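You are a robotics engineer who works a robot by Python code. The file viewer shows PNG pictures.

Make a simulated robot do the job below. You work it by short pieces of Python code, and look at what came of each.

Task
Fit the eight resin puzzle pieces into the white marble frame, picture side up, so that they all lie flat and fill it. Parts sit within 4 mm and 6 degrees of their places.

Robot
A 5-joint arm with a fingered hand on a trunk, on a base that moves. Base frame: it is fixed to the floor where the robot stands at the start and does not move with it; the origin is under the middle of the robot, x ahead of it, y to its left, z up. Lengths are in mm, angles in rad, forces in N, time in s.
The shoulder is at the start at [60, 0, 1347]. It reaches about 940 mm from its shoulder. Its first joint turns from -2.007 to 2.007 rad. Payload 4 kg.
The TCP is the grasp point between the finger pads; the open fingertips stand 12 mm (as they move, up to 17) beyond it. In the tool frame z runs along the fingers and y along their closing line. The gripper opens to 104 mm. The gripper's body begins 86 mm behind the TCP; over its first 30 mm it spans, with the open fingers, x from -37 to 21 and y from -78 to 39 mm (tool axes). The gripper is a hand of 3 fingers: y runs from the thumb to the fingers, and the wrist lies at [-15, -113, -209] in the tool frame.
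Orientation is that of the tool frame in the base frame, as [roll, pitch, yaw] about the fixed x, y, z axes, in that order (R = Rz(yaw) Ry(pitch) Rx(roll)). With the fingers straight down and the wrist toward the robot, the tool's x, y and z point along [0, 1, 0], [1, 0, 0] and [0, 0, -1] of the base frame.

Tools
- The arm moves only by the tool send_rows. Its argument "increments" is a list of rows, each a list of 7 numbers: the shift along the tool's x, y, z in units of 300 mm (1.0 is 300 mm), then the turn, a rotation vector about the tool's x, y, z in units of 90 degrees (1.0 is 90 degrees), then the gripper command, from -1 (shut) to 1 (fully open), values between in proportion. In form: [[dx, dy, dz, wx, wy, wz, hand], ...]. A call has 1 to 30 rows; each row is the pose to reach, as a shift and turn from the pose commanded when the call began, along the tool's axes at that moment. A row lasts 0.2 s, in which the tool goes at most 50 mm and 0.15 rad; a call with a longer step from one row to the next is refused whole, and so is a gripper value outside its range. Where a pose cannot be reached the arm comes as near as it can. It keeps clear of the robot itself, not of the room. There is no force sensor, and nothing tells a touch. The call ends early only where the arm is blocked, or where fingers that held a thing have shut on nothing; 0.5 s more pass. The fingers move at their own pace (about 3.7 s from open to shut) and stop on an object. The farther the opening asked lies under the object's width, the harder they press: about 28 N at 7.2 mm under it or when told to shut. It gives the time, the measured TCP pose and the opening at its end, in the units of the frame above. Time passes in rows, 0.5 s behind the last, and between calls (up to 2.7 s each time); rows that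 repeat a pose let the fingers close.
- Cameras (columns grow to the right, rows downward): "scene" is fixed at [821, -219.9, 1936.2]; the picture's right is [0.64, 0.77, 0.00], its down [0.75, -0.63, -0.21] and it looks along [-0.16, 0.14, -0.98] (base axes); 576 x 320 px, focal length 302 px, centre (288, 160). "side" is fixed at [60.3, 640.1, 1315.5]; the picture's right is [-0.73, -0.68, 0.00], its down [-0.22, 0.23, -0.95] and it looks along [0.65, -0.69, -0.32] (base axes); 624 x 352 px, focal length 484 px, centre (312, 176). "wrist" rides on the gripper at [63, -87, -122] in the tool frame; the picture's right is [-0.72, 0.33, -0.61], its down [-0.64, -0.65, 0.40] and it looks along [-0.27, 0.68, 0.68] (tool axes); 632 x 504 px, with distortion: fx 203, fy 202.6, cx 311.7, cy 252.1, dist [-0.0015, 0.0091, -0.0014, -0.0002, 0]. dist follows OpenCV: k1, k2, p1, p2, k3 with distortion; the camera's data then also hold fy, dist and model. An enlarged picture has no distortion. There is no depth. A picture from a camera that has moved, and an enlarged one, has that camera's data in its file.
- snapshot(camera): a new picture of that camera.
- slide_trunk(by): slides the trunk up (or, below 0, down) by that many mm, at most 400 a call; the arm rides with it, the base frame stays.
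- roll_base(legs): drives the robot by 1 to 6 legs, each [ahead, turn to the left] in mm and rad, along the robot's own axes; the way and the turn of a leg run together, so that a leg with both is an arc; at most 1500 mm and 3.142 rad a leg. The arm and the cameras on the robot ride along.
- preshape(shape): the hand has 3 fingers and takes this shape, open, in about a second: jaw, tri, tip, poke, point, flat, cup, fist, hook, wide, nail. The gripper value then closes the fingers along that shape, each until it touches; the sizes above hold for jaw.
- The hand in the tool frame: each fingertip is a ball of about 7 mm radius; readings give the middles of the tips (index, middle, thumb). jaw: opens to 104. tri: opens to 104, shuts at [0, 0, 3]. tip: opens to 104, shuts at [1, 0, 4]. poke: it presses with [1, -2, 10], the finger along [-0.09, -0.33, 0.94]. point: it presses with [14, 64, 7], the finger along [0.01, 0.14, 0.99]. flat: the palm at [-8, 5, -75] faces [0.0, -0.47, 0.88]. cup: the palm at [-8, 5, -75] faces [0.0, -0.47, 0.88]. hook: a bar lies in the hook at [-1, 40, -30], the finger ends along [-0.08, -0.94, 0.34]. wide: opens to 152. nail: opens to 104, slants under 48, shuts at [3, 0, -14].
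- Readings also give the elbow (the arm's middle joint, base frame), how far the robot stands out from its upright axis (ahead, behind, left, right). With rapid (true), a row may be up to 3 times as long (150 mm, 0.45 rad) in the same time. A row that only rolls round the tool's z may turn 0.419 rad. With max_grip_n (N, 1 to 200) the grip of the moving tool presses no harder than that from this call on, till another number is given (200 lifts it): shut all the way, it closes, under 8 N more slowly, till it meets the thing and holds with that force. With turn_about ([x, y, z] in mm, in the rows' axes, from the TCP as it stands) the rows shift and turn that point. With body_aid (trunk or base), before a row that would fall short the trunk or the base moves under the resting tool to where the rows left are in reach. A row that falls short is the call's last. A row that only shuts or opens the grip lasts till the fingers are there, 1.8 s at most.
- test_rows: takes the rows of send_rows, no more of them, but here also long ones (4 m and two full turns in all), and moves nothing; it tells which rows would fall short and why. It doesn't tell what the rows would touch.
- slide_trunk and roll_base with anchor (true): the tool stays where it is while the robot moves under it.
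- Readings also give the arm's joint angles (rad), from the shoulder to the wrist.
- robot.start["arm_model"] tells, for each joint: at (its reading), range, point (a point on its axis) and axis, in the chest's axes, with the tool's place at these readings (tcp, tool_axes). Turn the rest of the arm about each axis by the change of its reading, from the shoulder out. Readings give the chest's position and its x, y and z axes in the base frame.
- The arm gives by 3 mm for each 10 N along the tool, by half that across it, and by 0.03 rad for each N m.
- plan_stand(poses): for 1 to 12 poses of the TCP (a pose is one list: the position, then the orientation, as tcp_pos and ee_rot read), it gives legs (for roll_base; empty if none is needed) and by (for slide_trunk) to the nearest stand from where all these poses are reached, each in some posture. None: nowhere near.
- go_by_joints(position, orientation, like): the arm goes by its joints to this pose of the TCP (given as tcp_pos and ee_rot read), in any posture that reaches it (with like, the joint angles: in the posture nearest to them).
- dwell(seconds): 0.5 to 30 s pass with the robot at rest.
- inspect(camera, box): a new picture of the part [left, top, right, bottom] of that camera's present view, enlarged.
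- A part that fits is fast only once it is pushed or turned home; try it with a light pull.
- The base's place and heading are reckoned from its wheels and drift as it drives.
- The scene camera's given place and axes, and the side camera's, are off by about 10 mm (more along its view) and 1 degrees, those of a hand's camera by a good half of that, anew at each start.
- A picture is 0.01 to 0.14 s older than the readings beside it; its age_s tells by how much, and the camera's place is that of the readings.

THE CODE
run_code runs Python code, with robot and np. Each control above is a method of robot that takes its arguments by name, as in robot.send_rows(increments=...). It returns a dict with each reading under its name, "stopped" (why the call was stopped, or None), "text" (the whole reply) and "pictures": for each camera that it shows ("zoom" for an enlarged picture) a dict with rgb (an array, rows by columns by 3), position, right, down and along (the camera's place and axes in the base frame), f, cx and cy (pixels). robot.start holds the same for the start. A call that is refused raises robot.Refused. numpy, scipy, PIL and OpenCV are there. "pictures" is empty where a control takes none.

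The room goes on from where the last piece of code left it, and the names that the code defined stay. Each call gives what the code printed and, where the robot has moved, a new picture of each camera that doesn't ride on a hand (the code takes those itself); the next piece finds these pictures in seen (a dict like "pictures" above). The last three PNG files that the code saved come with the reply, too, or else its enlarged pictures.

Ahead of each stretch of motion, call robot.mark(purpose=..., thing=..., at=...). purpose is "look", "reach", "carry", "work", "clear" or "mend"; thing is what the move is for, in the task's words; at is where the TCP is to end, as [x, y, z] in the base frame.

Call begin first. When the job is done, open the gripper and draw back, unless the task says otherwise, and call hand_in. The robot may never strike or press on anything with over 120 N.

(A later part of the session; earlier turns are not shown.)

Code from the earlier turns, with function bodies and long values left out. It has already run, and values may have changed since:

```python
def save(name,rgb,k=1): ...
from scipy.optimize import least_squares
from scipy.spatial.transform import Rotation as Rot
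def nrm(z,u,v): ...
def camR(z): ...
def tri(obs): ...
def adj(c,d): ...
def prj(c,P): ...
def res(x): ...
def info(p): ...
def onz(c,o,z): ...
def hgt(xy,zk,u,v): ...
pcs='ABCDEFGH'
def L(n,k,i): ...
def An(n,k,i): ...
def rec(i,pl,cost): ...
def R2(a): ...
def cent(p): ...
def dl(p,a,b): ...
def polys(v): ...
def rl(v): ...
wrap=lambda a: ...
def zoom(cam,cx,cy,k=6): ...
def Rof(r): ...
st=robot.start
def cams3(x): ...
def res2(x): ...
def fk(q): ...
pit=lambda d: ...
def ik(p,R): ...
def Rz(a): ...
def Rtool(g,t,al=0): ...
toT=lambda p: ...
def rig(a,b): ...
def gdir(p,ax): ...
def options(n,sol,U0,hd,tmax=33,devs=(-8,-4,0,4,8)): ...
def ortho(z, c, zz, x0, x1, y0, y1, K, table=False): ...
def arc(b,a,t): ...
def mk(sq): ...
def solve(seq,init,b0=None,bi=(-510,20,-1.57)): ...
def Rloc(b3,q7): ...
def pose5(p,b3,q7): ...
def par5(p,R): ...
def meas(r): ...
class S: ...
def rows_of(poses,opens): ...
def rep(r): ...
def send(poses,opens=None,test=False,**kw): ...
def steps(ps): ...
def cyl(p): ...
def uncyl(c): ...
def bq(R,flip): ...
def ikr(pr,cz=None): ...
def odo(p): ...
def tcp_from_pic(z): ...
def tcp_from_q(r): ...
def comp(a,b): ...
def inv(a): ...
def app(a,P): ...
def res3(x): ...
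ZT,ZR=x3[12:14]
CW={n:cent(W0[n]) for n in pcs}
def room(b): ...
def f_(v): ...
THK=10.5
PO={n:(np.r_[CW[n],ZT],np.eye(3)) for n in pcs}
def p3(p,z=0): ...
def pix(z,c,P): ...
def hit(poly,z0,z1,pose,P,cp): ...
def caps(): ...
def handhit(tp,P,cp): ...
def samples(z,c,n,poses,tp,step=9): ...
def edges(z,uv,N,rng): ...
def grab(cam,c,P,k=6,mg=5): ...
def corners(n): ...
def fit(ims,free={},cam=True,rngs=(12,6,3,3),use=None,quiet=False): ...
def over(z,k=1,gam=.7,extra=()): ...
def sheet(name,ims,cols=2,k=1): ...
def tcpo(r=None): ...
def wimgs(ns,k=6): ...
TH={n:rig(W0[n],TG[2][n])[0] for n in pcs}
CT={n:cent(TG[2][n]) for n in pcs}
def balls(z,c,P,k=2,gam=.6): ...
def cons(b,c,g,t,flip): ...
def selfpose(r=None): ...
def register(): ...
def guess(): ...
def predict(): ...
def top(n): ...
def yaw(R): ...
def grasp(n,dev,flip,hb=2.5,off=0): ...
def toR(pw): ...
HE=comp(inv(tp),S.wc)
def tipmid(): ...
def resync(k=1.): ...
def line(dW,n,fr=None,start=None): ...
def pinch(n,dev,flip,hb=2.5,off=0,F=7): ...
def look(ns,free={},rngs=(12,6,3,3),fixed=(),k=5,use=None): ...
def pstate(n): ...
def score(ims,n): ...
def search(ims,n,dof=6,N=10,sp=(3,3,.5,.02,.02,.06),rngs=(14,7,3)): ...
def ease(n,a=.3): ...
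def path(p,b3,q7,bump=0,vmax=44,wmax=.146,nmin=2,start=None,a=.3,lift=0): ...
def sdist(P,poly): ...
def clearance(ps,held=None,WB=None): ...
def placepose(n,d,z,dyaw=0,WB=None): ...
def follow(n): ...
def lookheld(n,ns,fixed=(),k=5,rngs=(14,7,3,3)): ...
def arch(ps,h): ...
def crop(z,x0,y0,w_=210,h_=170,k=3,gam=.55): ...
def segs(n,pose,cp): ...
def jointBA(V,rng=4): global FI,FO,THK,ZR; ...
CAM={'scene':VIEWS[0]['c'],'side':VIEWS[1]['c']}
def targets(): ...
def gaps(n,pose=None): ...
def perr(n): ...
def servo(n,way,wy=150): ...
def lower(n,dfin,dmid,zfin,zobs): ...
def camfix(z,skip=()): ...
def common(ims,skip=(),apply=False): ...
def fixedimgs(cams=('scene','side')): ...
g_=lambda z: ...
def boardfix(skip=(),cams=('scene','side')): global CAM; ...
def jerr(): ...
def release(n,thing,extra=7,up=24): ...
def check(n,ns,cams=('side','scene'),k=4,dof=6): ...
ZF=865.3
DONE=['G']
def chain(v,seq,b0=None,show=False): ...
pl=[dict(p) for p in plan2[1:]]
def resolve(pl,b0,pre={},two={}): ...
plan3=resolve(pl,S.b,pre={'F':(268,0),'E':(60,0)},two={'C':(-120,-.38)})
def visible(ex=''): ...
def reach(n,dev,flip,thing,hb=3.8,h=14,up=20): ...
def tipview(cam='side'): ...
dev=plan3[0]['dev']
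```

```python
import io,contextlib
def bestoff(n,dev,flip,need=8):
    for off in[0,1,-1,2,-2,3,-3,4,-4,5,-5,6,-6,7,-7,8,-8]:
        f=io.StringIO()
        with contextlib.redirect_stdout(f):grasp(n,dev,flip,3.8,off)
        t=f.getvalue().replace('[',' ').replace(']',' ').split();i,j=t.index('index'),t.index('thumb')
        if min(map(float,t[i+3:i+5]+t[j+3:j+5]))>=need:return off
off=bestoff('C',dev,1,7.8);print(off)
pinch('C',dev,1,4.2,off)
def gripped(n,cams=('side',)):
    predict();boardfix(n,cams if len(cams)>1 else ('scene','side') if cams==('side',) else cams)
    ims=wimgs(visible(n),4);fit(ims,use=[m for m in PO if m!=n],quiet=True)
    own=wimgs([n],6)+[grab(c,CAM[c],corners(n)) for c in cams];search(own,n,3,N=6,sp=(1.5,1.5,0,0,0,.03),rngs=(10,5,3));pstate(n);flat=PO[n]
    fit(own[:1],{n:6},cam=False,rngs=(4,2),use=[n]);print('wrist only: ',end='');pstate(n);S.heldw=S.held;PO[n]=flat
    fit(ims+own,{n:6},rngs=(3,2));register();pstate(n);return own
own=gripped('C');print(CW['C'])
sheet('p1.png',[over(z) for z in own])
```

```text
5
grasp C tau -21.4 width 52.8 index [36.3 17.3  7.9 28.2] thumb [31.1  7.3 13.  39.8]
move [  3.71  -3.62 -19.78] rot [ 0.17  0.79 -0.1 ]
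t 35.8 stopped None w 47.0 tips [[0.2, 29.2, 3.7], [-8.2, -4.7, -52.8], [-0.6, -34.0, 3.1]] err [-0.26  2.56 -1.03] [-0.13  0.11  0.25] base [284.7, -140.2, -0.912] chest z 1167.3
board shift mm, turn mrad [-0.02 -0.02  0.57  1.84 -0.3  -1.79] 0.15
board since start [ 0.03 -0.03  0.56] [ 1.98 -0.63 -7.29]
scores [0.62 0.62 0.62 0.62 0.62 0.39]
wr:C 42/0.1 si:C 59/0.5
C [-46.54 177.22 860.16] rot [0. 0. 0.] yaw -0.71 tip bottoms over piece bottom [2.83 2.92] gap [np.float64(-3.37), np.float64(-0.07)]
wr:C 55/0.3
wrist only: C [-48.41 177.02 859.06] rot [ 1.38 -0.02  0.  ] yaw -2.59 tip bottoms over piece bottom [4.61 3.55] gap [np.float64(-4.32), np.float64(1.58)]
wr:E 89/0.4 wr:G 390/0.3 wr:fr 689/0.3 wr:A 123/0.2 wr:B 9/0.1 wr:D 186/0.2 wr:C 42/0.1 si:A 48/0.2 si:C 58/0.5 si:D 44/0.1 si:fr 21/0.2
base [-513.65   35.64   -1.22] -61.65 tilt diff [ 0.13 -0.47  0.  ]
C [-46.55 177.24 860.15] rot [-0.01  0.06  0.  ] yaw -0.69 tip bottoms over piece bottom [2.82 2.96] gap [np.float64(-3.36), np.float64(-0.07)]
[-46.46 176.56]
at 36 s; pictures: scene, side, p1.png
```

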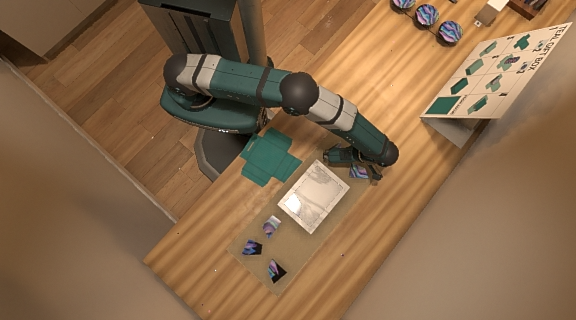

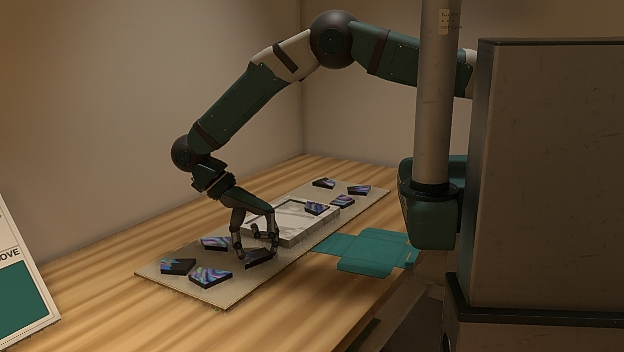

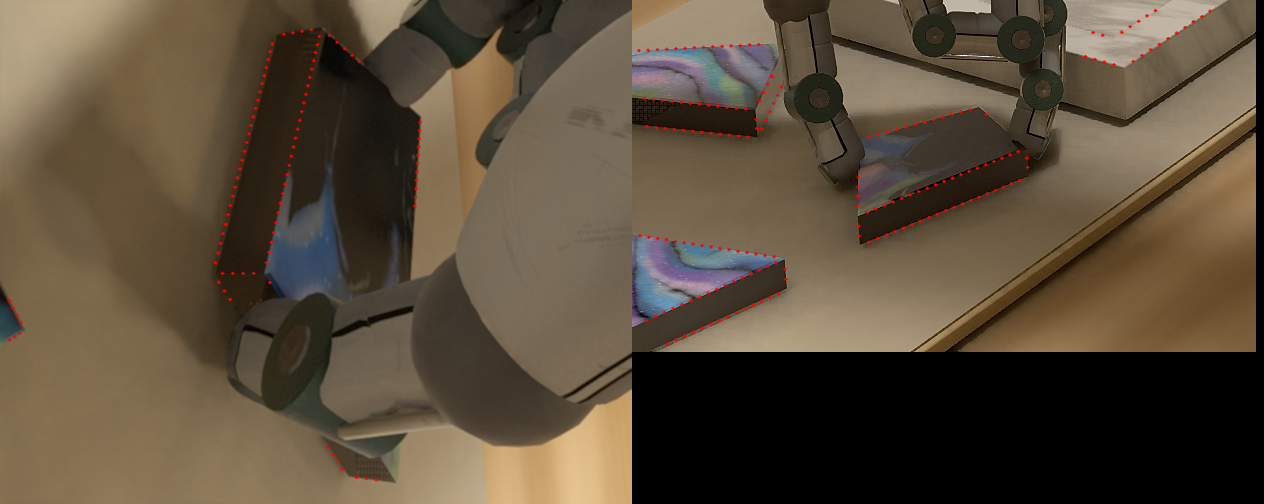

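```python
def WBof(b): return (np.r_[b[:2],S.WB[0][2]],Rz(b[2]))
def markplace(n,thing):
    tg=comp((np.r_[CT[n],ZF+6+THK],Rz(TH[n])),inv(S.held));robot.mark(purpose='carry',thing=thing,at=[float(a) for a in app(inv(S.WO),tg[0])])
def lookheld(n,cams=('side',),k=4,rngs=(14,7,3,3),dof=6,bf=('scene','side')):
    follow(n);h0=S.held
    if bf:boardfix(n,bf)
    ims=wimgs(visible(n),k);fit(ims,rngs=rngs,use=[m for m in PO if m!=n],quiet=True);PO[n]=comp(comp(S.wc,inv(HE)),S.held);S.rigid=PO[n]
    own=wimgs([n],6)+[grab(c,CAM[c],corners(n)) for c in cams]
    if dof:
        fit(own,{n:6},cam=False,rngs=(6,3,2),use=[n],quiet=True);print('score',round(score(own,n),2))
    fit(ims+own,{n:6} if dof else {},rngs=(3,2));register();pstate(n)
    print('slip in hand',S.held[0]-h0[0],np.degrees(Rot.from_matrix(S.held[1]@h0[1].T).as_rotvec()));return ims,own
markplace('C','second resin puzzle piece')
send(line([0,0,36],4))
ims,own=lookheld('C',('side','scene'));refC=own[0]
sheet('p1.png',[over(z) for z in own])
```

```text
t 37.1 stopped None w 47.0 tips [[0.2, 29.2, 3.7], [-9.7, -2.7, -59.0], [-0.6, -34.0, 3.1]] err [ 0.74  3.04 -0.93] [-0.13  0.11  0.24] base [284.7, -140.2, -0.912] chest z 1167.3
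board shift mm, turn mrad [ 0.01  0.01 -0.55 -1.74  0.35  0.14] 0.15
board since start [ 0.04 -0.02  0.01] [ 0.24 -0.28 -7.15]
score 0.8
wr:E 177/0.5 wr:G 477/0.3 wr:fr 849/0.4 wr:A 145/0.2 wr:B 20/0.1 wr:D 199/0.2 wr:C 85/0.6 si:A 8/0.1 si:C 59/0.2 si:D 55/0.2 si:fr 71/0.1 sc:A 5/0.9 sc:C 11/0.3 sc:D 22/0.2 sc:fr 43/0.1
base [-513.91   35.55   -0.86] -61.69 tilt diff [ 0.24 -0.55  0.  ]
C [-47.44 176.46 896.9 ] rot [-0.18 -0.84 -0.  ] yaw -0.18 tip bottoms over piece bottom [3.24 3.01] gap [np.float64(-3.54), np.float64(0.02)]
slip in hand [0.2  0.12 0.26] [ 0.13  0.79 -0.63]
at 37 s; pictures: scene, side, p1.png
```

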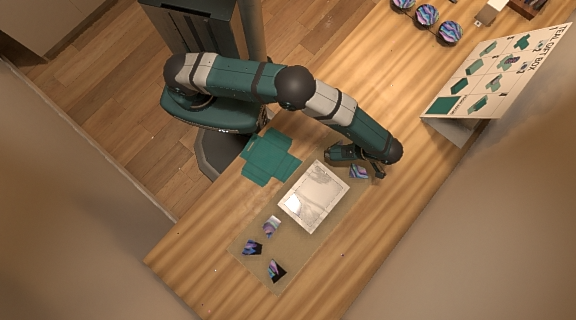

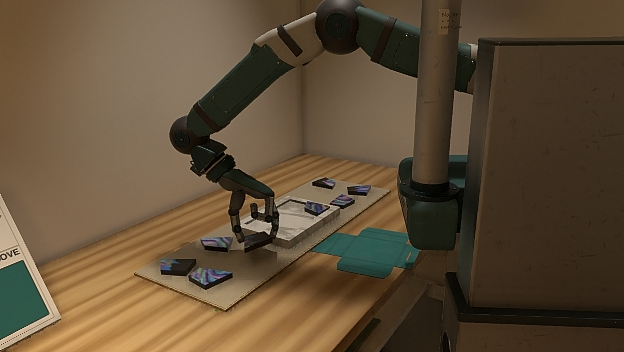

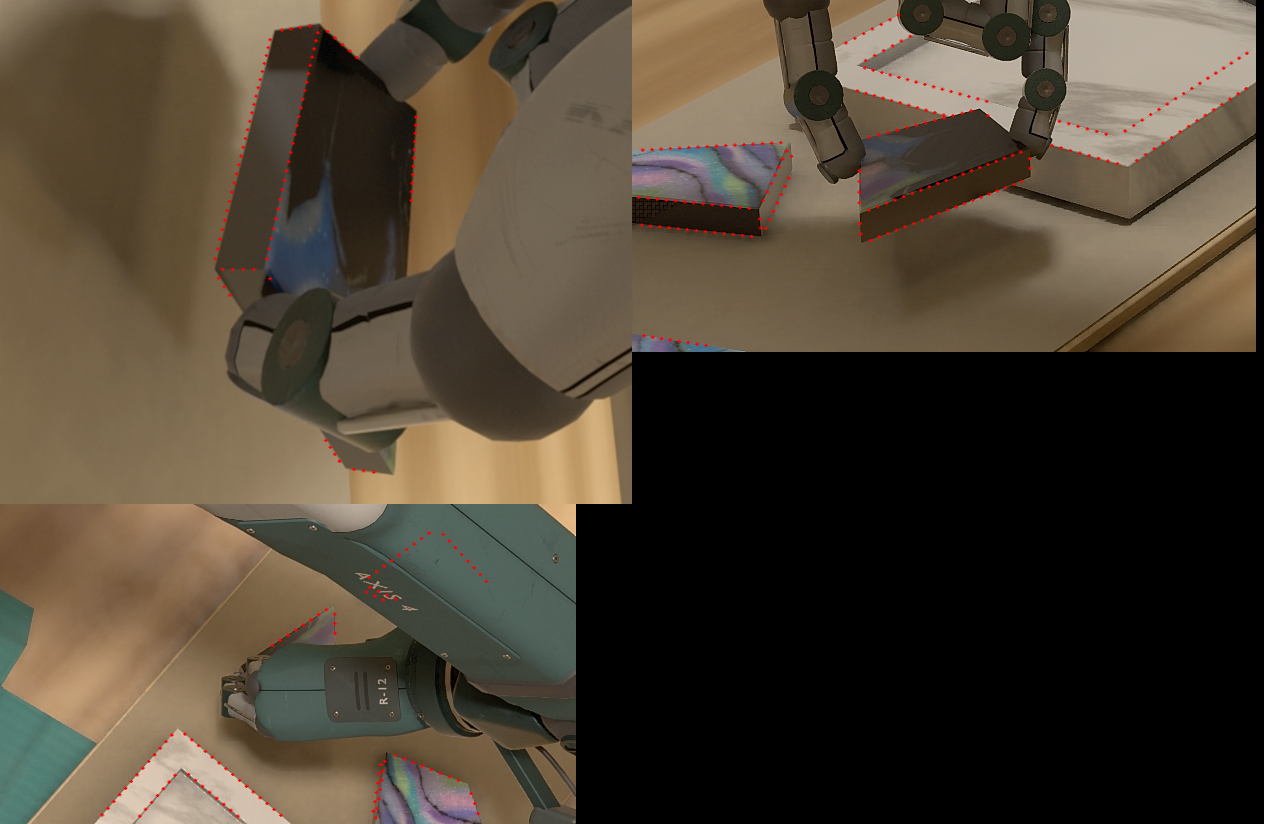

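```python
T0=THK;P0_=PO['C']
for THK in(10.2,10.4,10.6,10.84):
    PO['C']=P0_;fit(own,{'C':6},cam=False,rngs=(3,2),use=['C'],quiet=True);print(THK,score(own,'C').round(3),PO['C'][0],np.degrees(Rot.from_matrix(PO['C'][1]).as_rotvec()))
THK=T0;PO['C']=P0_
def heldtool(n): return comp((np.r_[CT[n],ZF+6+THK],Rz(TH[n])),inv(S.held))
b3,q7=bq(heldtool('C')[1],0)
ps=arch(path(uncyl([530,np.radians(66),S.cmd[0][2]+22]),b3,q7,a=.16),28);print(len(ps),clearance(ps,'C'))
assert clearance(ps,'C').min()>15 and len(ps)<=30
send(ps)
ims,own=lookheld('C',('side','scene'),rngs=(25,12,6,3))
sheet('p1.png',[over(z) for z in own[:2]])
```

```text
10.2 0.868 [-47.39 176.48 896.83] [-0.34 -0.8  -0.19]
10.4 0.905 [-47.41 176.48 896.85] [-0.29 -0.81 -0.19]
10.6 0.875 [-47.43 176.47 896.88] [-0.23 -0.83 -0.19]
10.84 0.803 [-47.44 176.46 896.9 ] [-0.18 -0.84 -0.18]
28 [39 42 44 46 47 49 50 31 30 31 32 33 34 35 36 37 39 40 40 41 42 41 41 41 41 40 39 36]
t 42.9 stopped None w 46.9 tips [[0.2, 29.2, 3.7], [-9.7, -2.7, -59.0], [-0.6, -34.0, 3.1]] err [-0.2   2.27 -0.63] [0.02 0.01 0.08] base [284.7, -140.2, -0.912] chest z 1167.3
board shift mm, turn mrad [ 0.   -0.   -0.   -0.07 -0.1  -0.04] 0.13
board since start [ 0.05 -0.02  0.  ] [ 0.17 -0.38 -7.19]
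score 0.75
wr:G 284/0.4 wr:fr 839/0.3 wr:C 140/0.3 wr:A 51/0.2 wr:B 121/0.3 wr:D 97/0.3 si:C 41/0.3 si:G 31/0.4 si:H 16/0.2 si:fr 114/0.1 sc:C 35/0.1 sc:D 24/0.2 sc:E 4/0.8 sc:G 33/0.4 sc:fr 121/0.3
base [-516.49   34.56    0.85] -61.62 tilt diff [-0.26 -0.02  0.  ]
C [ 41.3   14.32 919.81] rot [-0.04 -0.1   0.  ] yaw 162.91 tip bottoms over piece bottom [3.05 2.95] gap [np.float64(-3.49), np.float64(-0.2)]
slip in hand [ 0.38 -0.17 -0.28] [-0.    0.06  0.31]
at 43 s; pictures: scene, side, p1.png
```

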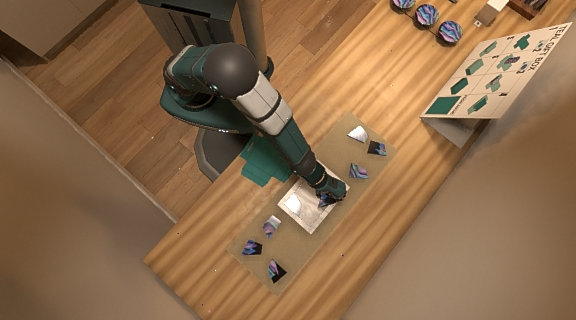

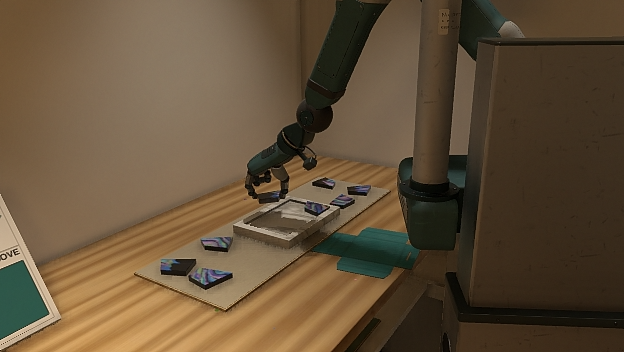

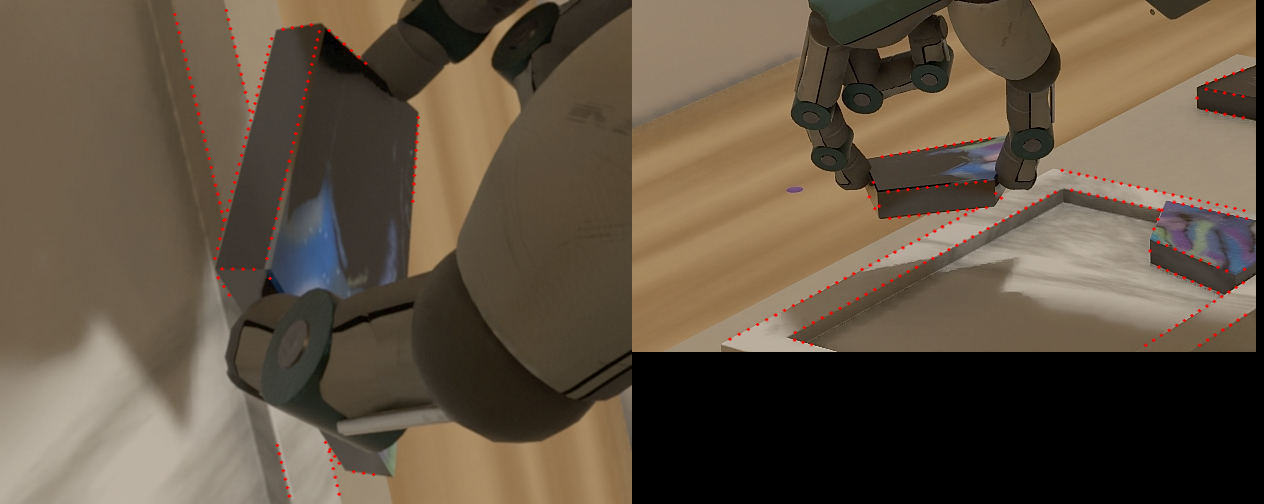

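```python
ZF+=THK-10.4;THK=10.4;ZM=ZT-THK
fit(ims+own,{'C':6},rngs=(3,2));register();pstate('C')
def endof(legs,b=None):
    b=S.b if b is None else b
    for l in legs:b=arc(b,*l)
    return b
def fitlegs(n,legs,flip):
    tl=heldtool(n)
    def e(a):
        p,R=comp(inv(WBof(endof(legs[:-1]+[[a[0],legs[-1][1]]]))),tl);return par5(p,R)[2]*100
    a=least_squares(e,[legs[-1][0]],x_scale=100).x[0];legs=[[float(x) for x in l] for l in legs[:-1]+[[a,legs[-1][1]]]]
    b=endof(legs);print('legs',legs,'end',b*[1,1,57.3],'q',ikr(comp(inv(WBof(b)),tl))[0]);return legs
def sweep(legs,held=None):
    b=S.b;rm=[];cl=[];tr=[]
    for l in legs:
        for f in np.linspace(.1,1,10):
            c=arc(b,l[0]*f,l[1]*f);rm.append(room(c).min());cl.append(clearance([S.cmd],held,WBof(c))[0]);tr.append(app(WBof(c),S.cmd[0])[:2])
        b=c
    print('room',min(rm).round(),'hand clear',min(cl),'tcp',np.round(tr[1::4]+tr[-1:]).tolist());return min(rm),min(cl)
def drive(legs,held=None):
    rm,cl=sweep(legs,held);assert rm>-8 and cl>15
    e=endof(legs);r=robot.roll_base(legs=legs);rep(r);guess();print('odometry vs plan',(S.b-e)*[1,1,57.3])
    if r['stopped']:print(r['text']);raise RuntimeError
def relocate(held=None):
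    """coarse search of the base's drift in a wide wrist picture"""
    predict();z=zoom('wrist',260,290,1.25);z['cam']='wrist';w0=S.wc;use=[m for m in PO if m!=held];best=[];rg=np.random.default_rng(1)
    for i in range(10):
        S.wc=(w0[0]+rg.normal(size=3)*[6,6,0]*(i>0),w0[1])
        if held:PO[held]=comp(comp(S.wc,inv(HE)),S.held)
        fit([z],rngs=(16,8,4,2),use=use,quiet=True);best.append((np.sum([score([z],m) for m in use]),S.wc))
    best.sort(key=lambda a:-a[0]);S.wc=best[0][1];print('relocate',np.round([b[0] for b in best],1),S.wc[0]-w0[0]);register()
legs=fitlegs('C',[list(plan3[0]['pre']),list(plan3[0]['leg'])],0)
drive(legs,'C');relocate('C')
ims,own=lookheld('C',('scene',),bf=None,dof=0)
sheet('p1.png',[over(z) for z in own+ims],4,.5)
```

```text
wr:G 266/0.3 wr:fr 841/0.3 wr:C 154/0.3 wr:A 31/0.2 wr:B 88/0.1 wr:D 97/0.4 si:C 39/0.5 si:G 31/0.4 si:H 16/1.1 si:fr 114/0.1 sc:C 36/0.1 sc:D 24/0.2 sc:E 4/0.8 sc:G 33/0.4 sc:fr 121/0.3
base [-516.49   34.56    0.84] -61.62 tilt diff [-0.26 -0.03 -0.  ]
C [ 41.3   14.3  919.78] rot [-0.04 -0.1  -0.  ] yaw 162.9 tip bottoms over piece bottom [2.63 2.53] gap [np.float64(-3.48), np.float64(-0.2)]
legs [[-67.23134628948891, -0.41577369426985006], [-567.9531145811462, -0.22628937181961253]] end [-516.38  664.99  -98.41] q [-0.97  1.2   0.    0.97  0.    0.24 -0.58]
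room 6.0 hand clear 33 tcp [[32.0, -12.0], [6.0, -77.0], [-31.0, -138.0], [-62.0, 45.0], [-77.0, 229.0], [-78.0, 322.0]]
t 47.5 stopped None w 46.9 tips [[0.2, 29.2, 3.7], [-9.7, -2.7, -59.0], [-0.6, -34.0, 3.1]] err [ 2.06 -1.54 -2.73] [-0.04  0.24 -0.11] base [175.0, 487.0, -1.544] chest z 1166.3
odometry vs plan [-6.28  6.26  0.58]
relocate [5.7 5.6 5.6 5.6 5.5 5.5 5.  4.9 4.5 2.9] [3.75 5.36 0.44]
base [-518.91  677.02    0.97] -97.87 tilt diff [0.08 0.09 0.  ]
wr:C 275/0.4 wr:E 99/0.7 wr:F 189/0.3 wr:G 276/0.4 wr:H 127/0.6 wr:fr 368/0.2 wr:A 104/0.1 wr:B 109/0.3 sc:A 18/0.5 sc:C 28/1.0
base [-518.12  677.62    0.47] -97.94 tilt diff [0.05 0.04 0.  ]
C [-80.04 330.42 918.57] rot [ 0.17 -0.16 -0.  ] yaw 126.56 tip bottoms over piece bottom [2.78 2.69] gap [np.float64(-3.57), np.float64(-0.03)]
slip in hand [-0.1   0.15  0.21] [-0.01 -0.01  0.02]
at 47 s; pictures: scene, side, p1.png
```

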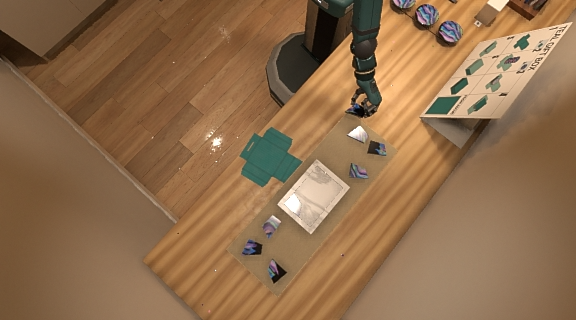

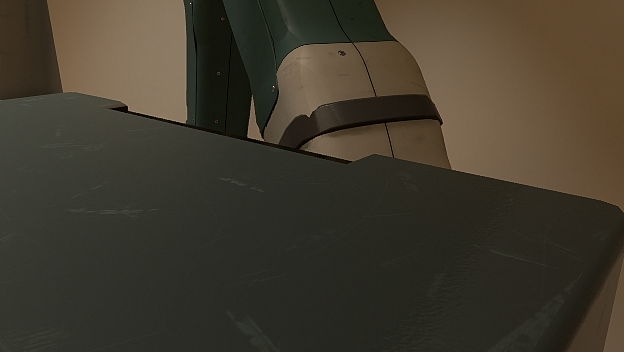

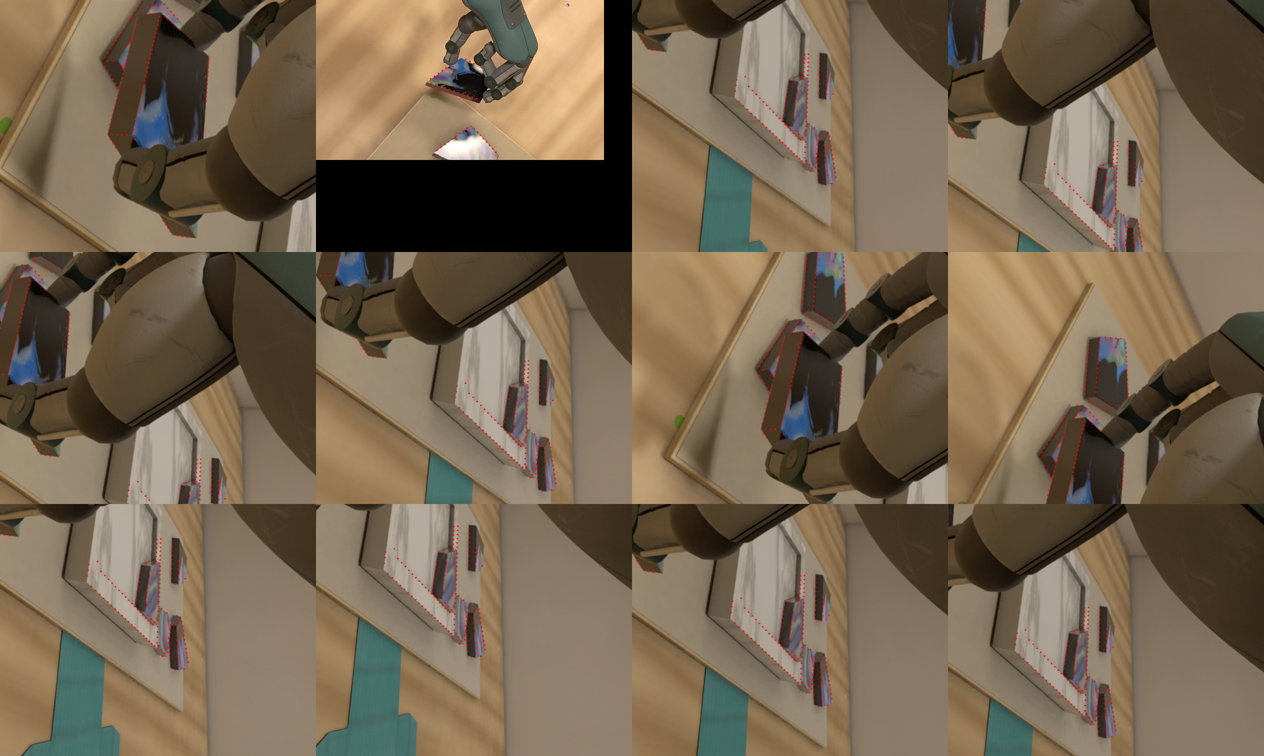

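```python
def carry(n,d,z,h=14):
    p,b3,q7=placepose(n,np.array(d,float),z)
    ps=arch(path(p,b3,q7,vmax=40,a=.35 if abs(q7-par5(*S.cmd)[1])<2 else .18),h);cl=clearance(ps,n);print(len(ps),cl)
    assert cl[:-2].min()>=8 and cl.min()>=3 and len(ps)<=30
    tx=robot.test_rows(increments=rows_of(ps,[0]*len(ps)))['text'];assert 'every row' in tx,tx
    send(ps)
print(selfpose()[0]-S.cmd[0],S.last['chest axes'],S.last['trunk travel left (down, up)'])
carry('C',(-1,1),ZR+6);jerr()
ims,own=lookheld('C',('scene',),bf=None,dof=0,rngs=(25,12,6,3));perr('C');h_=S.held
fit(ims+own,{'C':6},rngs=(3,2));pstate('C');perr('C')
sheet('p1.png',[over(z) for z in own])
```

```text
[ 0.29  0.21 -0.98] [[0.0282, -0.9996, -0.0006], [0.9996, 0.0282, -0.0002], [0.0003, -0.0006, 1.0]] [-680.0, 310.0]
place: tilt, yaw left over [-0.35  0.34 -0.03] q [-0.95  1.22  0.    0.91  0.    0.28 -0.6 ]
12 [52 54 55 53 51 57 42 26 20 15 10  6]
t 50.3 stopped None w 46.9 tips [[0.2, 29.2, 3.7], [-9.7, -2.7, -59.0], [-0.6, -34.0, 3.1]] err [ 1.65 -1.25 -1.41] [ 0.   -0.01 -0.07] base [175.0, 487.0, -1.544] chest z 1167.6
joint err [ 2.9  0.6  3.7 -7.2 -0.5]
wr:C 189/0.4 wr:E 170/0.2 wr:F 201/0.5 wr:G 255/0.4 wr:H 5/0.2 wr:fr 872/0.4 wr:D 156/0.2 sc:C 29/0.3 sc:D 24/0.2 sc:G 27/0.3 sc:fr 118/0.2
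base [-517.92  678.43   -0.76] -97.96 tilt diff [0.11 0.06 0.  ]
C [ 27.61  67.76 885.68] rot [-0.39  0.32  0.  ] yaw 114.86 tip bottoms over piece bottom [2.82 2.72] gap [np.float64(-3.58), np.float64(-0.02)]
slip in hand [0.02 0.01 0.02] [ 0.01 -0.01 -0.  ]
C off target [-2.56  0.11] yaw -0.19 bottom over floor [9.48 9.92 9.47 9.23] gaps {'far': [3.28, 3.34], 'left': [0.53, 0.81]}
wr:C 191/0.2 wr:E 170/0.2 wr:F 201/0.5 wr:G 254/0.4 wr:H 5/0.1 wr:fr 872/0.4 wr:D 156/0.2 sc:C 29/0.2 sc:D 24/0.2 sc:G 27/0.3 sc:fr 118/0.2
C [ 27.57  67.95 885.69] rot [-0.38  0.27  0.  ] yaw 114.94 tip bottoms over piece bottom [2.72 2.7 ] gap [np.float64(-3.53), np.float64(-0.16)]
C off target [-2.6   0.31] yaw -0.11 bottom over floor [9.47 9.89 9.5  9.26] gaps {'far': [3.29, 3.4], 'left': [0.36, 0.57]}
at 50 s; pictures: scene, side, p1.png
```

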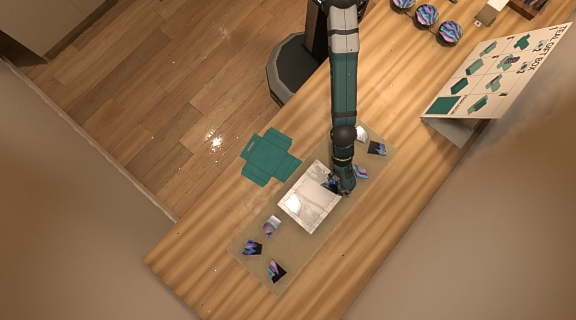

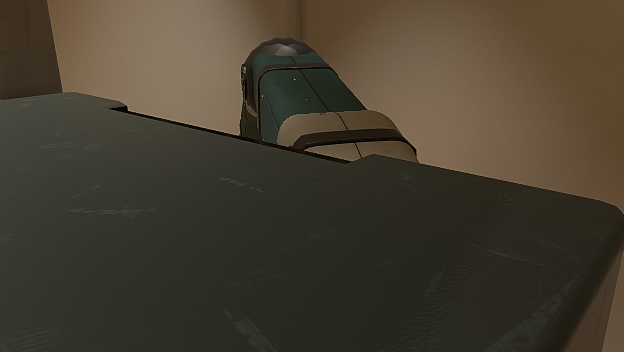

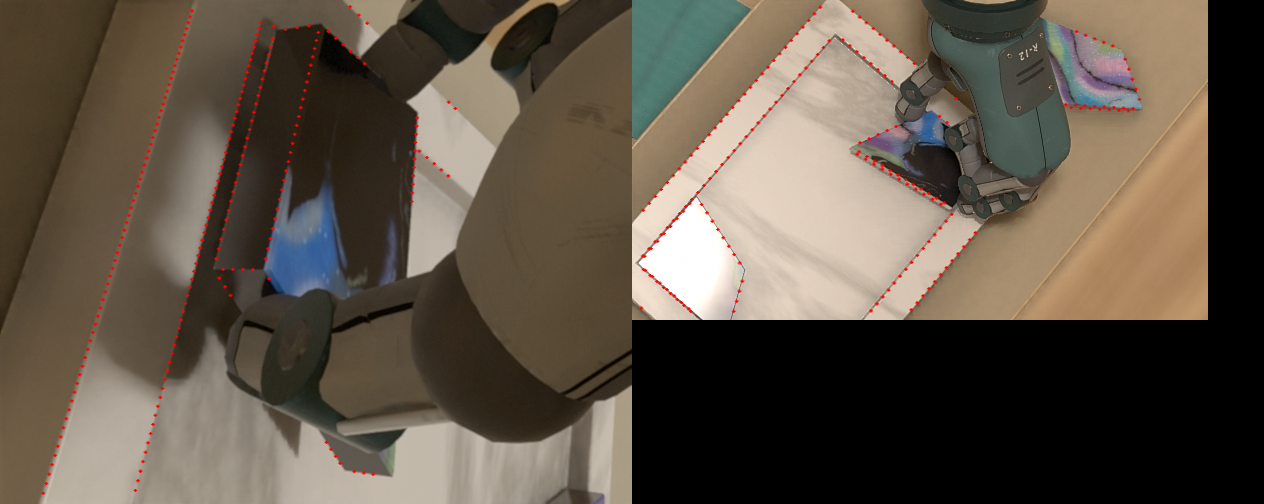

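```python
def ease_to(n,d,z,fr=(.35,.8,1)):
    d0=PO[n][0][:2]-CT[n];z0=PO[n][0][2]-THK;d=np.array(d,float)
    send(servo(n,[(d0+(d-d0)*min(1,f*1.2),z0+(z-z0)*f,min(1,f*1.2)) for f in fr]));jerr()
ease_to('C',(.3,.2),ZF+6.2)
ims,own=lookheld('C',('scene',),bf=None);perr('C')
sheet('p1.png',[over(z) for z in own])
```

```text
left over [-0.3   0.29 -0.02]
t 51.2 stopped None w 46.9 tips [[0.2, 29.2, 3.7], [-9.7, -2.7, -59.0], [-0.6, -34.0, 3.1]] err [ 2.18 -3.24 -2.17] [ 0.19 -0.11 -0.04] base [175.0, 487.0, -1.544] chest z 1167.6
joint err [  2.3  -2.8  11.2 -12.4   0.3]
score 0.74
wr:C 200/0.2 wr:E 197/0.3 wr:F 221/0.5 wr:G 344/0.4 wr:H 18/0.1 wr:fr 897/0.3 wr:D 161/0.2 sc:C 24/0.2 sc:D 24/0.2 sc:G 28/0.3 sc:fr 119/0.2
base [-518.06  678.1     0.  ] -97.98 tilt diff [ 0.    0.02 -0.  ]
C [ 29.91  68.12 883.13] rot [-0.43  0.14  0.  ] yaw 115.07 tip bottoms over piece bottom [2.71 2.69] gap [np.float64(-3.52), np.float64(-0.18)]
slip in hand [ 0.01 -0.02 -0.02] [-0.03  0.   -0.05]
C off target [-0.26  0.47] yaw 0.02 bottom over floor [6.86 7.28 7.02 6.75] gaps {'far': [0.89, 1.09], 'left': [0.24, 0.35]}
at 51 s; pictures: scene, side, p1.png
```

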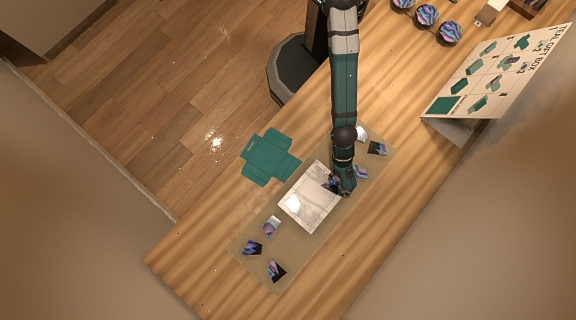

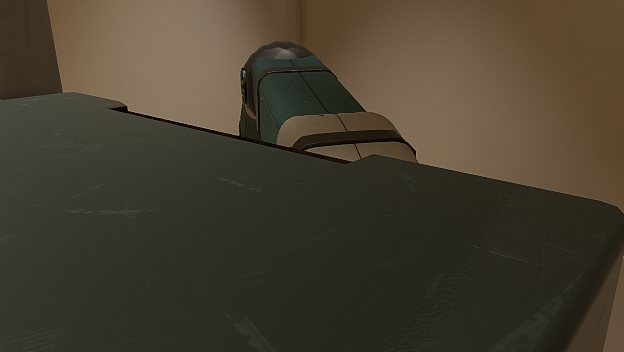

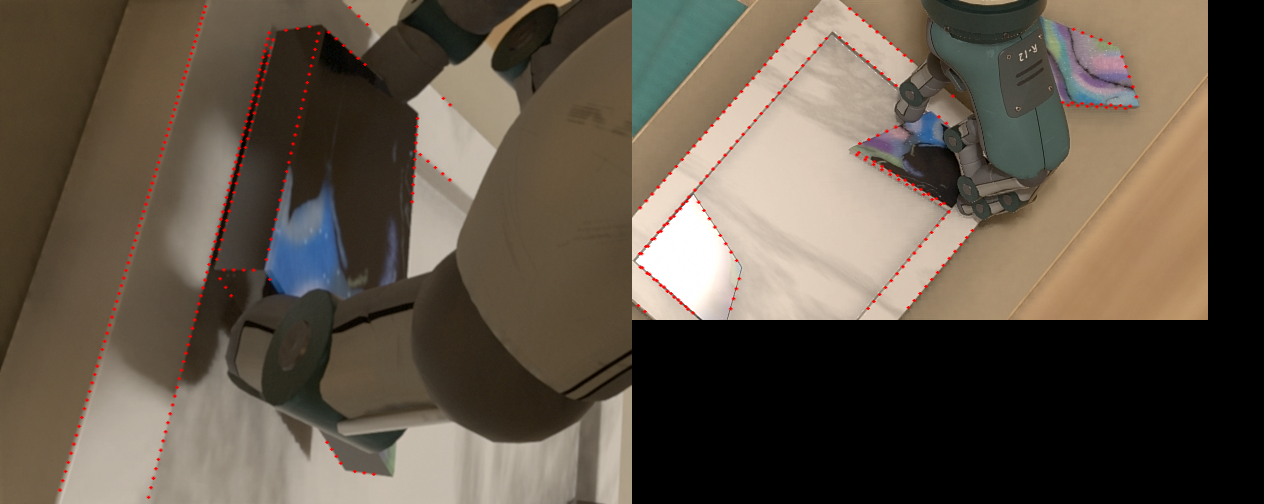

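```python
ease_to('C',(.3,.35),ZF+6.0,(.6,1))
ims,own=lookheld('C',('scene',),bf=None);perr('C')
sheet('p1.png',[over(z) for z in own],2,.5)
```

```text
left over [-0.26  0.24 -0.02]
t 51.8 stopped None w 46.9 tips [[0.2, 29.2, 3.7], [-9.7, -2.7, -59.0], [-0.6, -34.0, 3.1]] err [ 2.05 -3.33 -1.49] [ 0.05  0.13 -0.01] base [175.0, 487.0, -1.544] chest z 1167.6
joint err [ 2.6 -2.   4.1 -1.5  1.1]
score 0.75
wr:C 198/0.1 wr:E 184/0.2 wr:F 220/0.4 wr:G 349/0.4 wr:H 24/0.2 wr:fr 905/0.4 wr:D 161/0.2 sc:C 23/0.2 sc:D 24/0.2 sc:G 28/0.4 sc:fr 118/0.2
base [-519.08  677.9    -0.55] -97.89 tilt diff [0.02 0.09 0.  ]
C [ 30.28  68.4  882.76] rot [-0.01  0.48  0.  ] yaw 115.07 tip bottoms over piece bottom [2.67 2.66] gap [np.float64(-3.5), np.float64(-0.2)]
slip in hand [-0.   -0.02 -0.03] [ 0.    0.03 -0.  ]
C off target [0.11 0.76] yaw 0.02 bottom over floor [6.75 6.93 6.37 6.37] gaps {'far': [0.59, 0.78], 'left': [-0.12, -0.01]}
at 52 s; pictures: scene, side, p1.png
```

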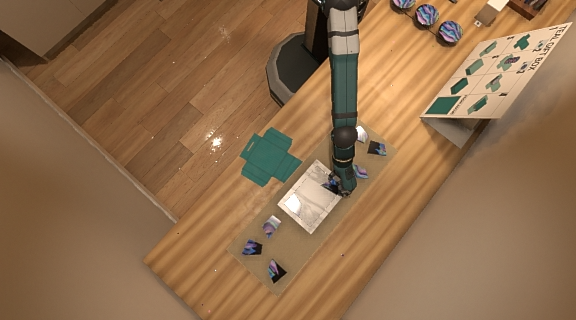

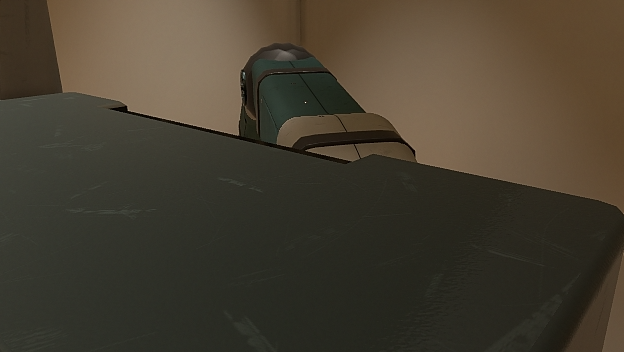

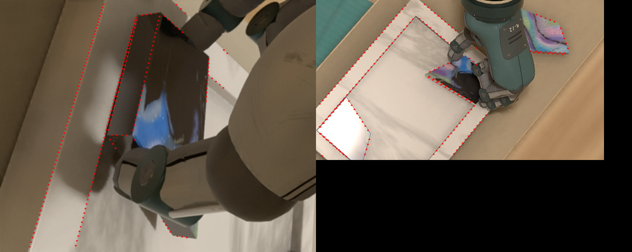

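```python
send(line([.2,-.5,-.2],1));jerr()
ims,own=lookheld('C',('scene',),bf=None);perr('C')
sheet('p1.png',[over(z) for z in own],2,.5)
```

```text
t 52.3 stopped None w 46.9 tips [[0.2, 29.2, 3.7], [-9.7, -2.7, -59.0], [-0.6, -34.0, 3.1]] err [ 1.42 -2.19 -1.79] [ 0.05  0.13 -0.  ] base [175.0, 487.0, -1.544] chest z 1167.6
joint err [ 2.3 -1.5  5.6 -3.5  1.1]
score 0.74
wr:C 162/0.1 wr:E 196/0.2 wr:F 223/0.5 wr:G 351/0.5 wr:H 24/0.3 wr:fr 862/0.4 wr:D 164/0.2 sc:C 22/0.2 sc:D 24/0.2 sc:G 28/0.4 sc:fr 118/0.2
base [-518.93  677.9    -0.28] -97.88 tilt diff [0.03 0.05 0.  ]
C [ 30.72  68.35 882.01] rot [0.02 0.4  0.  ] yaw 115.09 tip bottoms over piece bottom [2.66 2.68] gap [np.float64(-3.5), np.float64(-0.2)]
slip in hand [-0.01 -0.    0.01] [-0.04  0.03  0.  ]
C off target [0.55 0.71] yaw 0.05 bottom over floor [5.99 6.12 5.66 5.67] gaps {'far': [0.13, 0.34], 'left': [-0.07, 0.02]}
at 52 s; pictures: scene, side, p1.png
```

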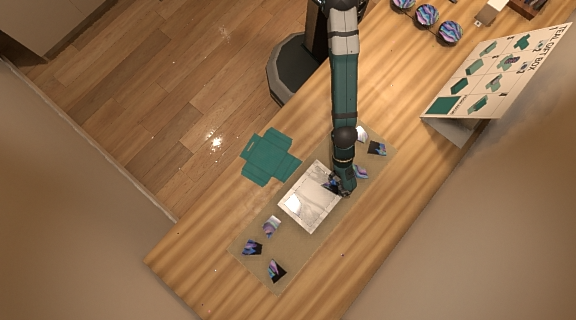

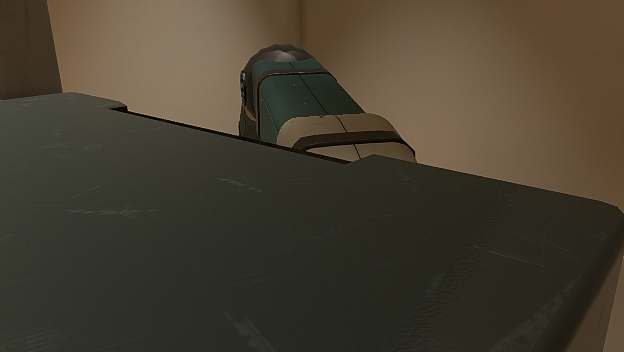

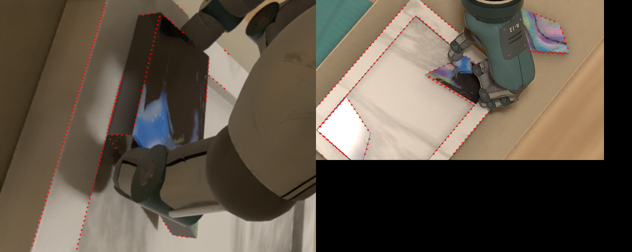

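```python
send(line([-.35,-.45,0],1));jerr()
ims,own=lookheld('C',('scene',),bf=None);perr('C')
mingap=lambda n:min(v.min() for v in gaps(n).values())
def check(n,cams=('side','scene'),k=4,dof=6):
    predict()
    if len(cams)>1:boardfix(n,cams)
    ims=wimgs(visible(n),k);fit(ims,rngs=(14,7,3,3),use=[m for m in PO if m!=n],quiet=True)
    own=wimgs([n],6)+[grab(c,CAM[c],corners(n)) for c in cams];search(own,n,dof,N=8,sp=(1,1,1,.04,.04,.02),rngs=(10,5,3))
    fit(ims+own,{n:dof,**{m:3 for m in DONE if m!=n}},rngs=(3,2));register();perr(n);return ims,own
if mingap('C')>.12:
    release('C','second resin puzzle piece');ims,own=check('C',('scene',))
sheet('p1.png',[over(z) for z in own])
```

```text
t 52.8 stopped None w 46.9 tips [[0.2, 29.2, 3.7], [-9.7, -2.7, -59.0], [-0.6, -34.0, 3.1]] err [ 1.32 -1.92 -1.39] [-0.07  0.04  0.05] base [175.0, 487.0, -1.544] chest z 1167.6
joint err [ 1.6 -1.8  6.1 -3.7  1.2]
score 0.72
wr:C 130/0.1 wr:E 195/0.2 wr:F 224/0.5 wr:G 350/0.5 wr:H 24/0.3 wr:fr 818/0.4 wr:D 164/0.2 sc:C 21/0.1 sc:D 23/0.3 sc:G 28/0.4 sc:fr 119/0.3
base [-518.84  677.83   -0.52] -97.88 tilt diff [-0.1  -0.06 -0.  ]
C [ 30.8   68.3  881.79] rot [ 0.05  0.18 -0.  ] yaw 115.08 tip bottoms over piece bottom [2.59 2.67] gap [np.float64(-3.47), np.float64(-0.23)]
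slip in hand [-0.02 -0.03 -0.02] [-0.04  0.18  0.03]
C off target [0.63 0.66] yaw 0.04 bottom over floor [5.72 5.75 5.55 5.58] gaps {'far': [0.01, 0.21], 'left': [-0.03, 0.07]}
at 53 s; pictures: scene, side, p1.png
```

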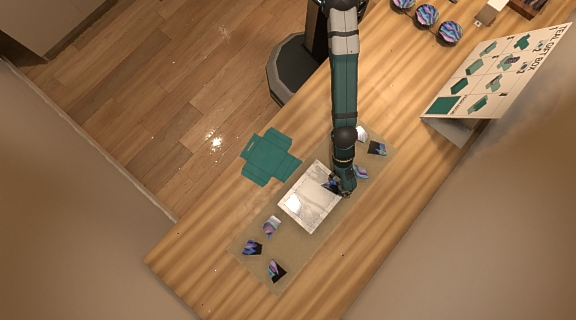

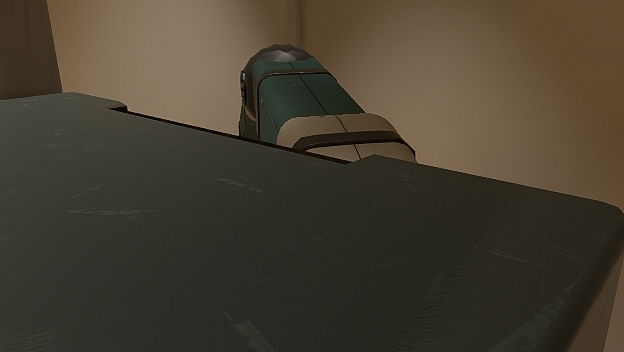

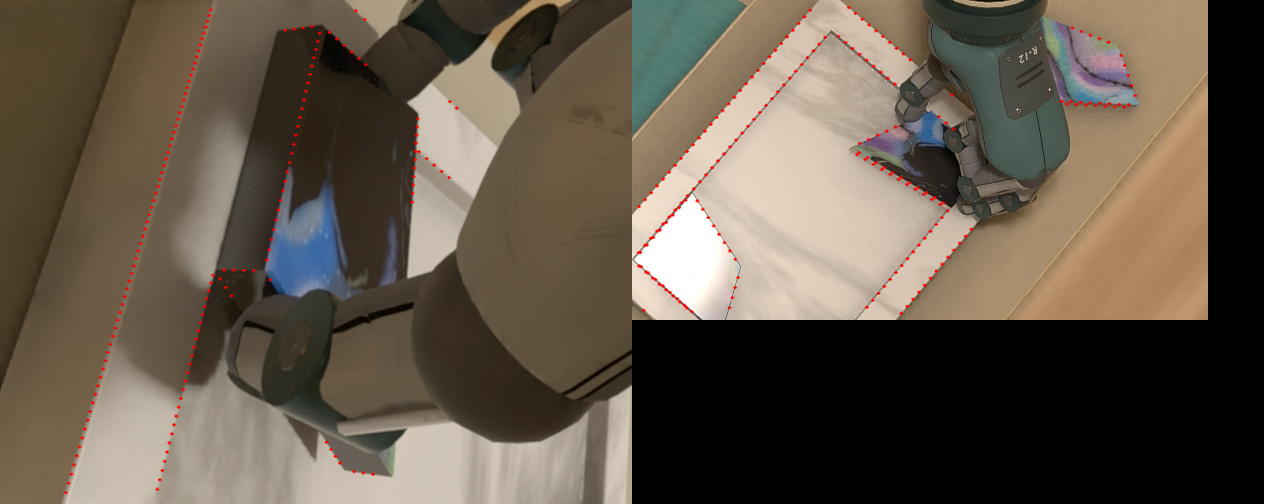

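```python
send(line([-.6,-.65,.1],1));jerr()
ims,own=lookheld('C',('scene',),bf=None);perr('C')
if mingap('C')>.12 and max(v.max() for v in gaps('C').values())<1:
    release('C','second resin puzzle piece');ims,own=check('C',('scene',))
sheet('p1.png',[over(z) for z in own])
```

```text
t 53.6 stopped None w 46.9 tips [[0.2, 29.2, 3.7], [-9.7, -2.7, -59.0], [-0.6, -34.0, 3.1]] err [ 3.26 -2.88 -2.39] [-0.06  0.04 -0.  ] base [175.0, 487.0, -1.544] chest z 1167.6
joint err [ 1.5 -1.7  4.2 -3.9 -0.7]
score 0.71
wr:C 197/0.2 wr:E 195/0.2 wr:F 224/0.5 wr:G 336/0.4 wr:H 18/0.1 wr:fr 897/0.3 wr:D 159/0.2 sc:C 21/0.2 sc:D 24/0.2 sc:G 28/0.4 sc:fr 119/0.3
base [-518.81  678.37   -1.5 ] -97.98 tilt diff [-0.02  0.1  -0.  ]
C [ 29.66  66.81 881.77] rot [-0.2   0.45 -0.  ] yaw 115.05 tip bottoms over piece bottom [2.62 2.62] gap [np.float64(-3.48), np.float64(-0.25)]
slip in hand [ 0.06 -0.01 -0.06] [ 0.05 -0.23 -0.07]
C off target [-0.51 -0.83] yaw 0.01 bottom over floor [5.68 6.02 5.45 5.32] gaps {'far': [1.2, 1.39], 'left': [1.5, 1.63]}
at 54 s; pictures: scene, side, p1.png
```

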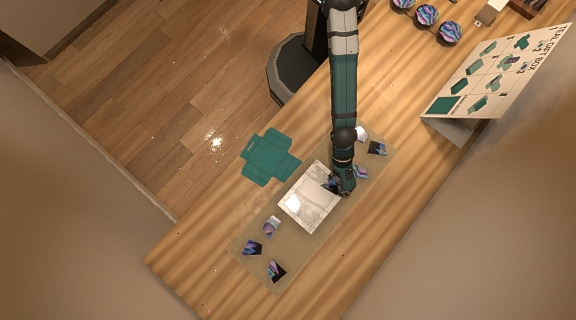

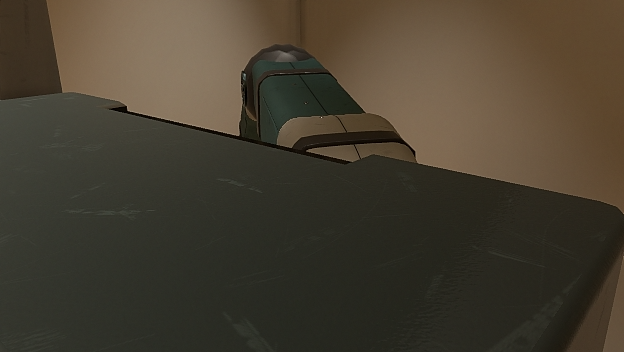

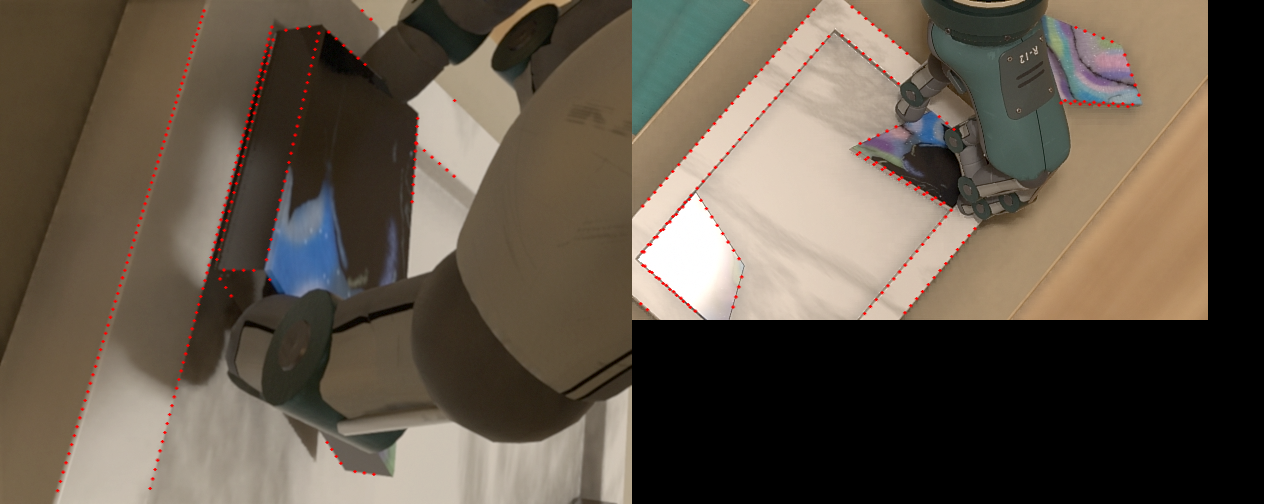

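```python
send(line([.8,1.05,.1],2));jerr()
ims,own=lookheld('C',('scene',),bf=None);perr('C')
if mingap('C')>.12 and max(v.max() for v in gaps('C').values())<1.1:
    release('C','second resin puzzle piece');ims,own=check('C',('scene',))
sheet('p1.png',[over(z) for z in own])
```

```text
t 54.5 stopped None w 46.9 tips [[0.2, 29.2, 3.7], [-9.7, -2.7, -59.0], [-0.6, -34.0, 3.1]] err [ 4.22 -3.02 -1.99] [-0.13 -0.06 -0.13] base [175.0, 487.0, -1.544] chest z 1167.6
joint err [ 3.2 -0.8  0.7  0.7 -0.6]
score 0.74
wr:C 201/0.2 wr:E 195/0.2 wr:F 226/0.5 wr:G 340/0.4 wr:H 18/0.1 wr:fr 900/0.4 wr:D 161/0.2 sc:C 24/0.3 sc:D 24/0.3 sc:G 28/0.4 sc:fr 119/0.2
base [-518.58  678.02   -0.8 ] -97.98 tilt diff [0.02 0.06 0.  ]
C [ 29.88  66.55 882.82] rot [-0.08  0.52 -0.  ] yaw 115.01 tip bottoms over piece bottom [2.67 2.65] gap [np.float64(-3.48), np.float64(-0.23)]
slip in hand [-0.02  0.01  0.05] [ 0.03 -0.01  0.04]
C off target [-0.28 -1.09] yaw -0.03 bottom over floor [6.79 7.05 6.43 6.38] gaps {'far': [1.0, 1.16], 'left': [1.72, 1.88]}
at 55 s; pictures: scene, side, p1.png
```

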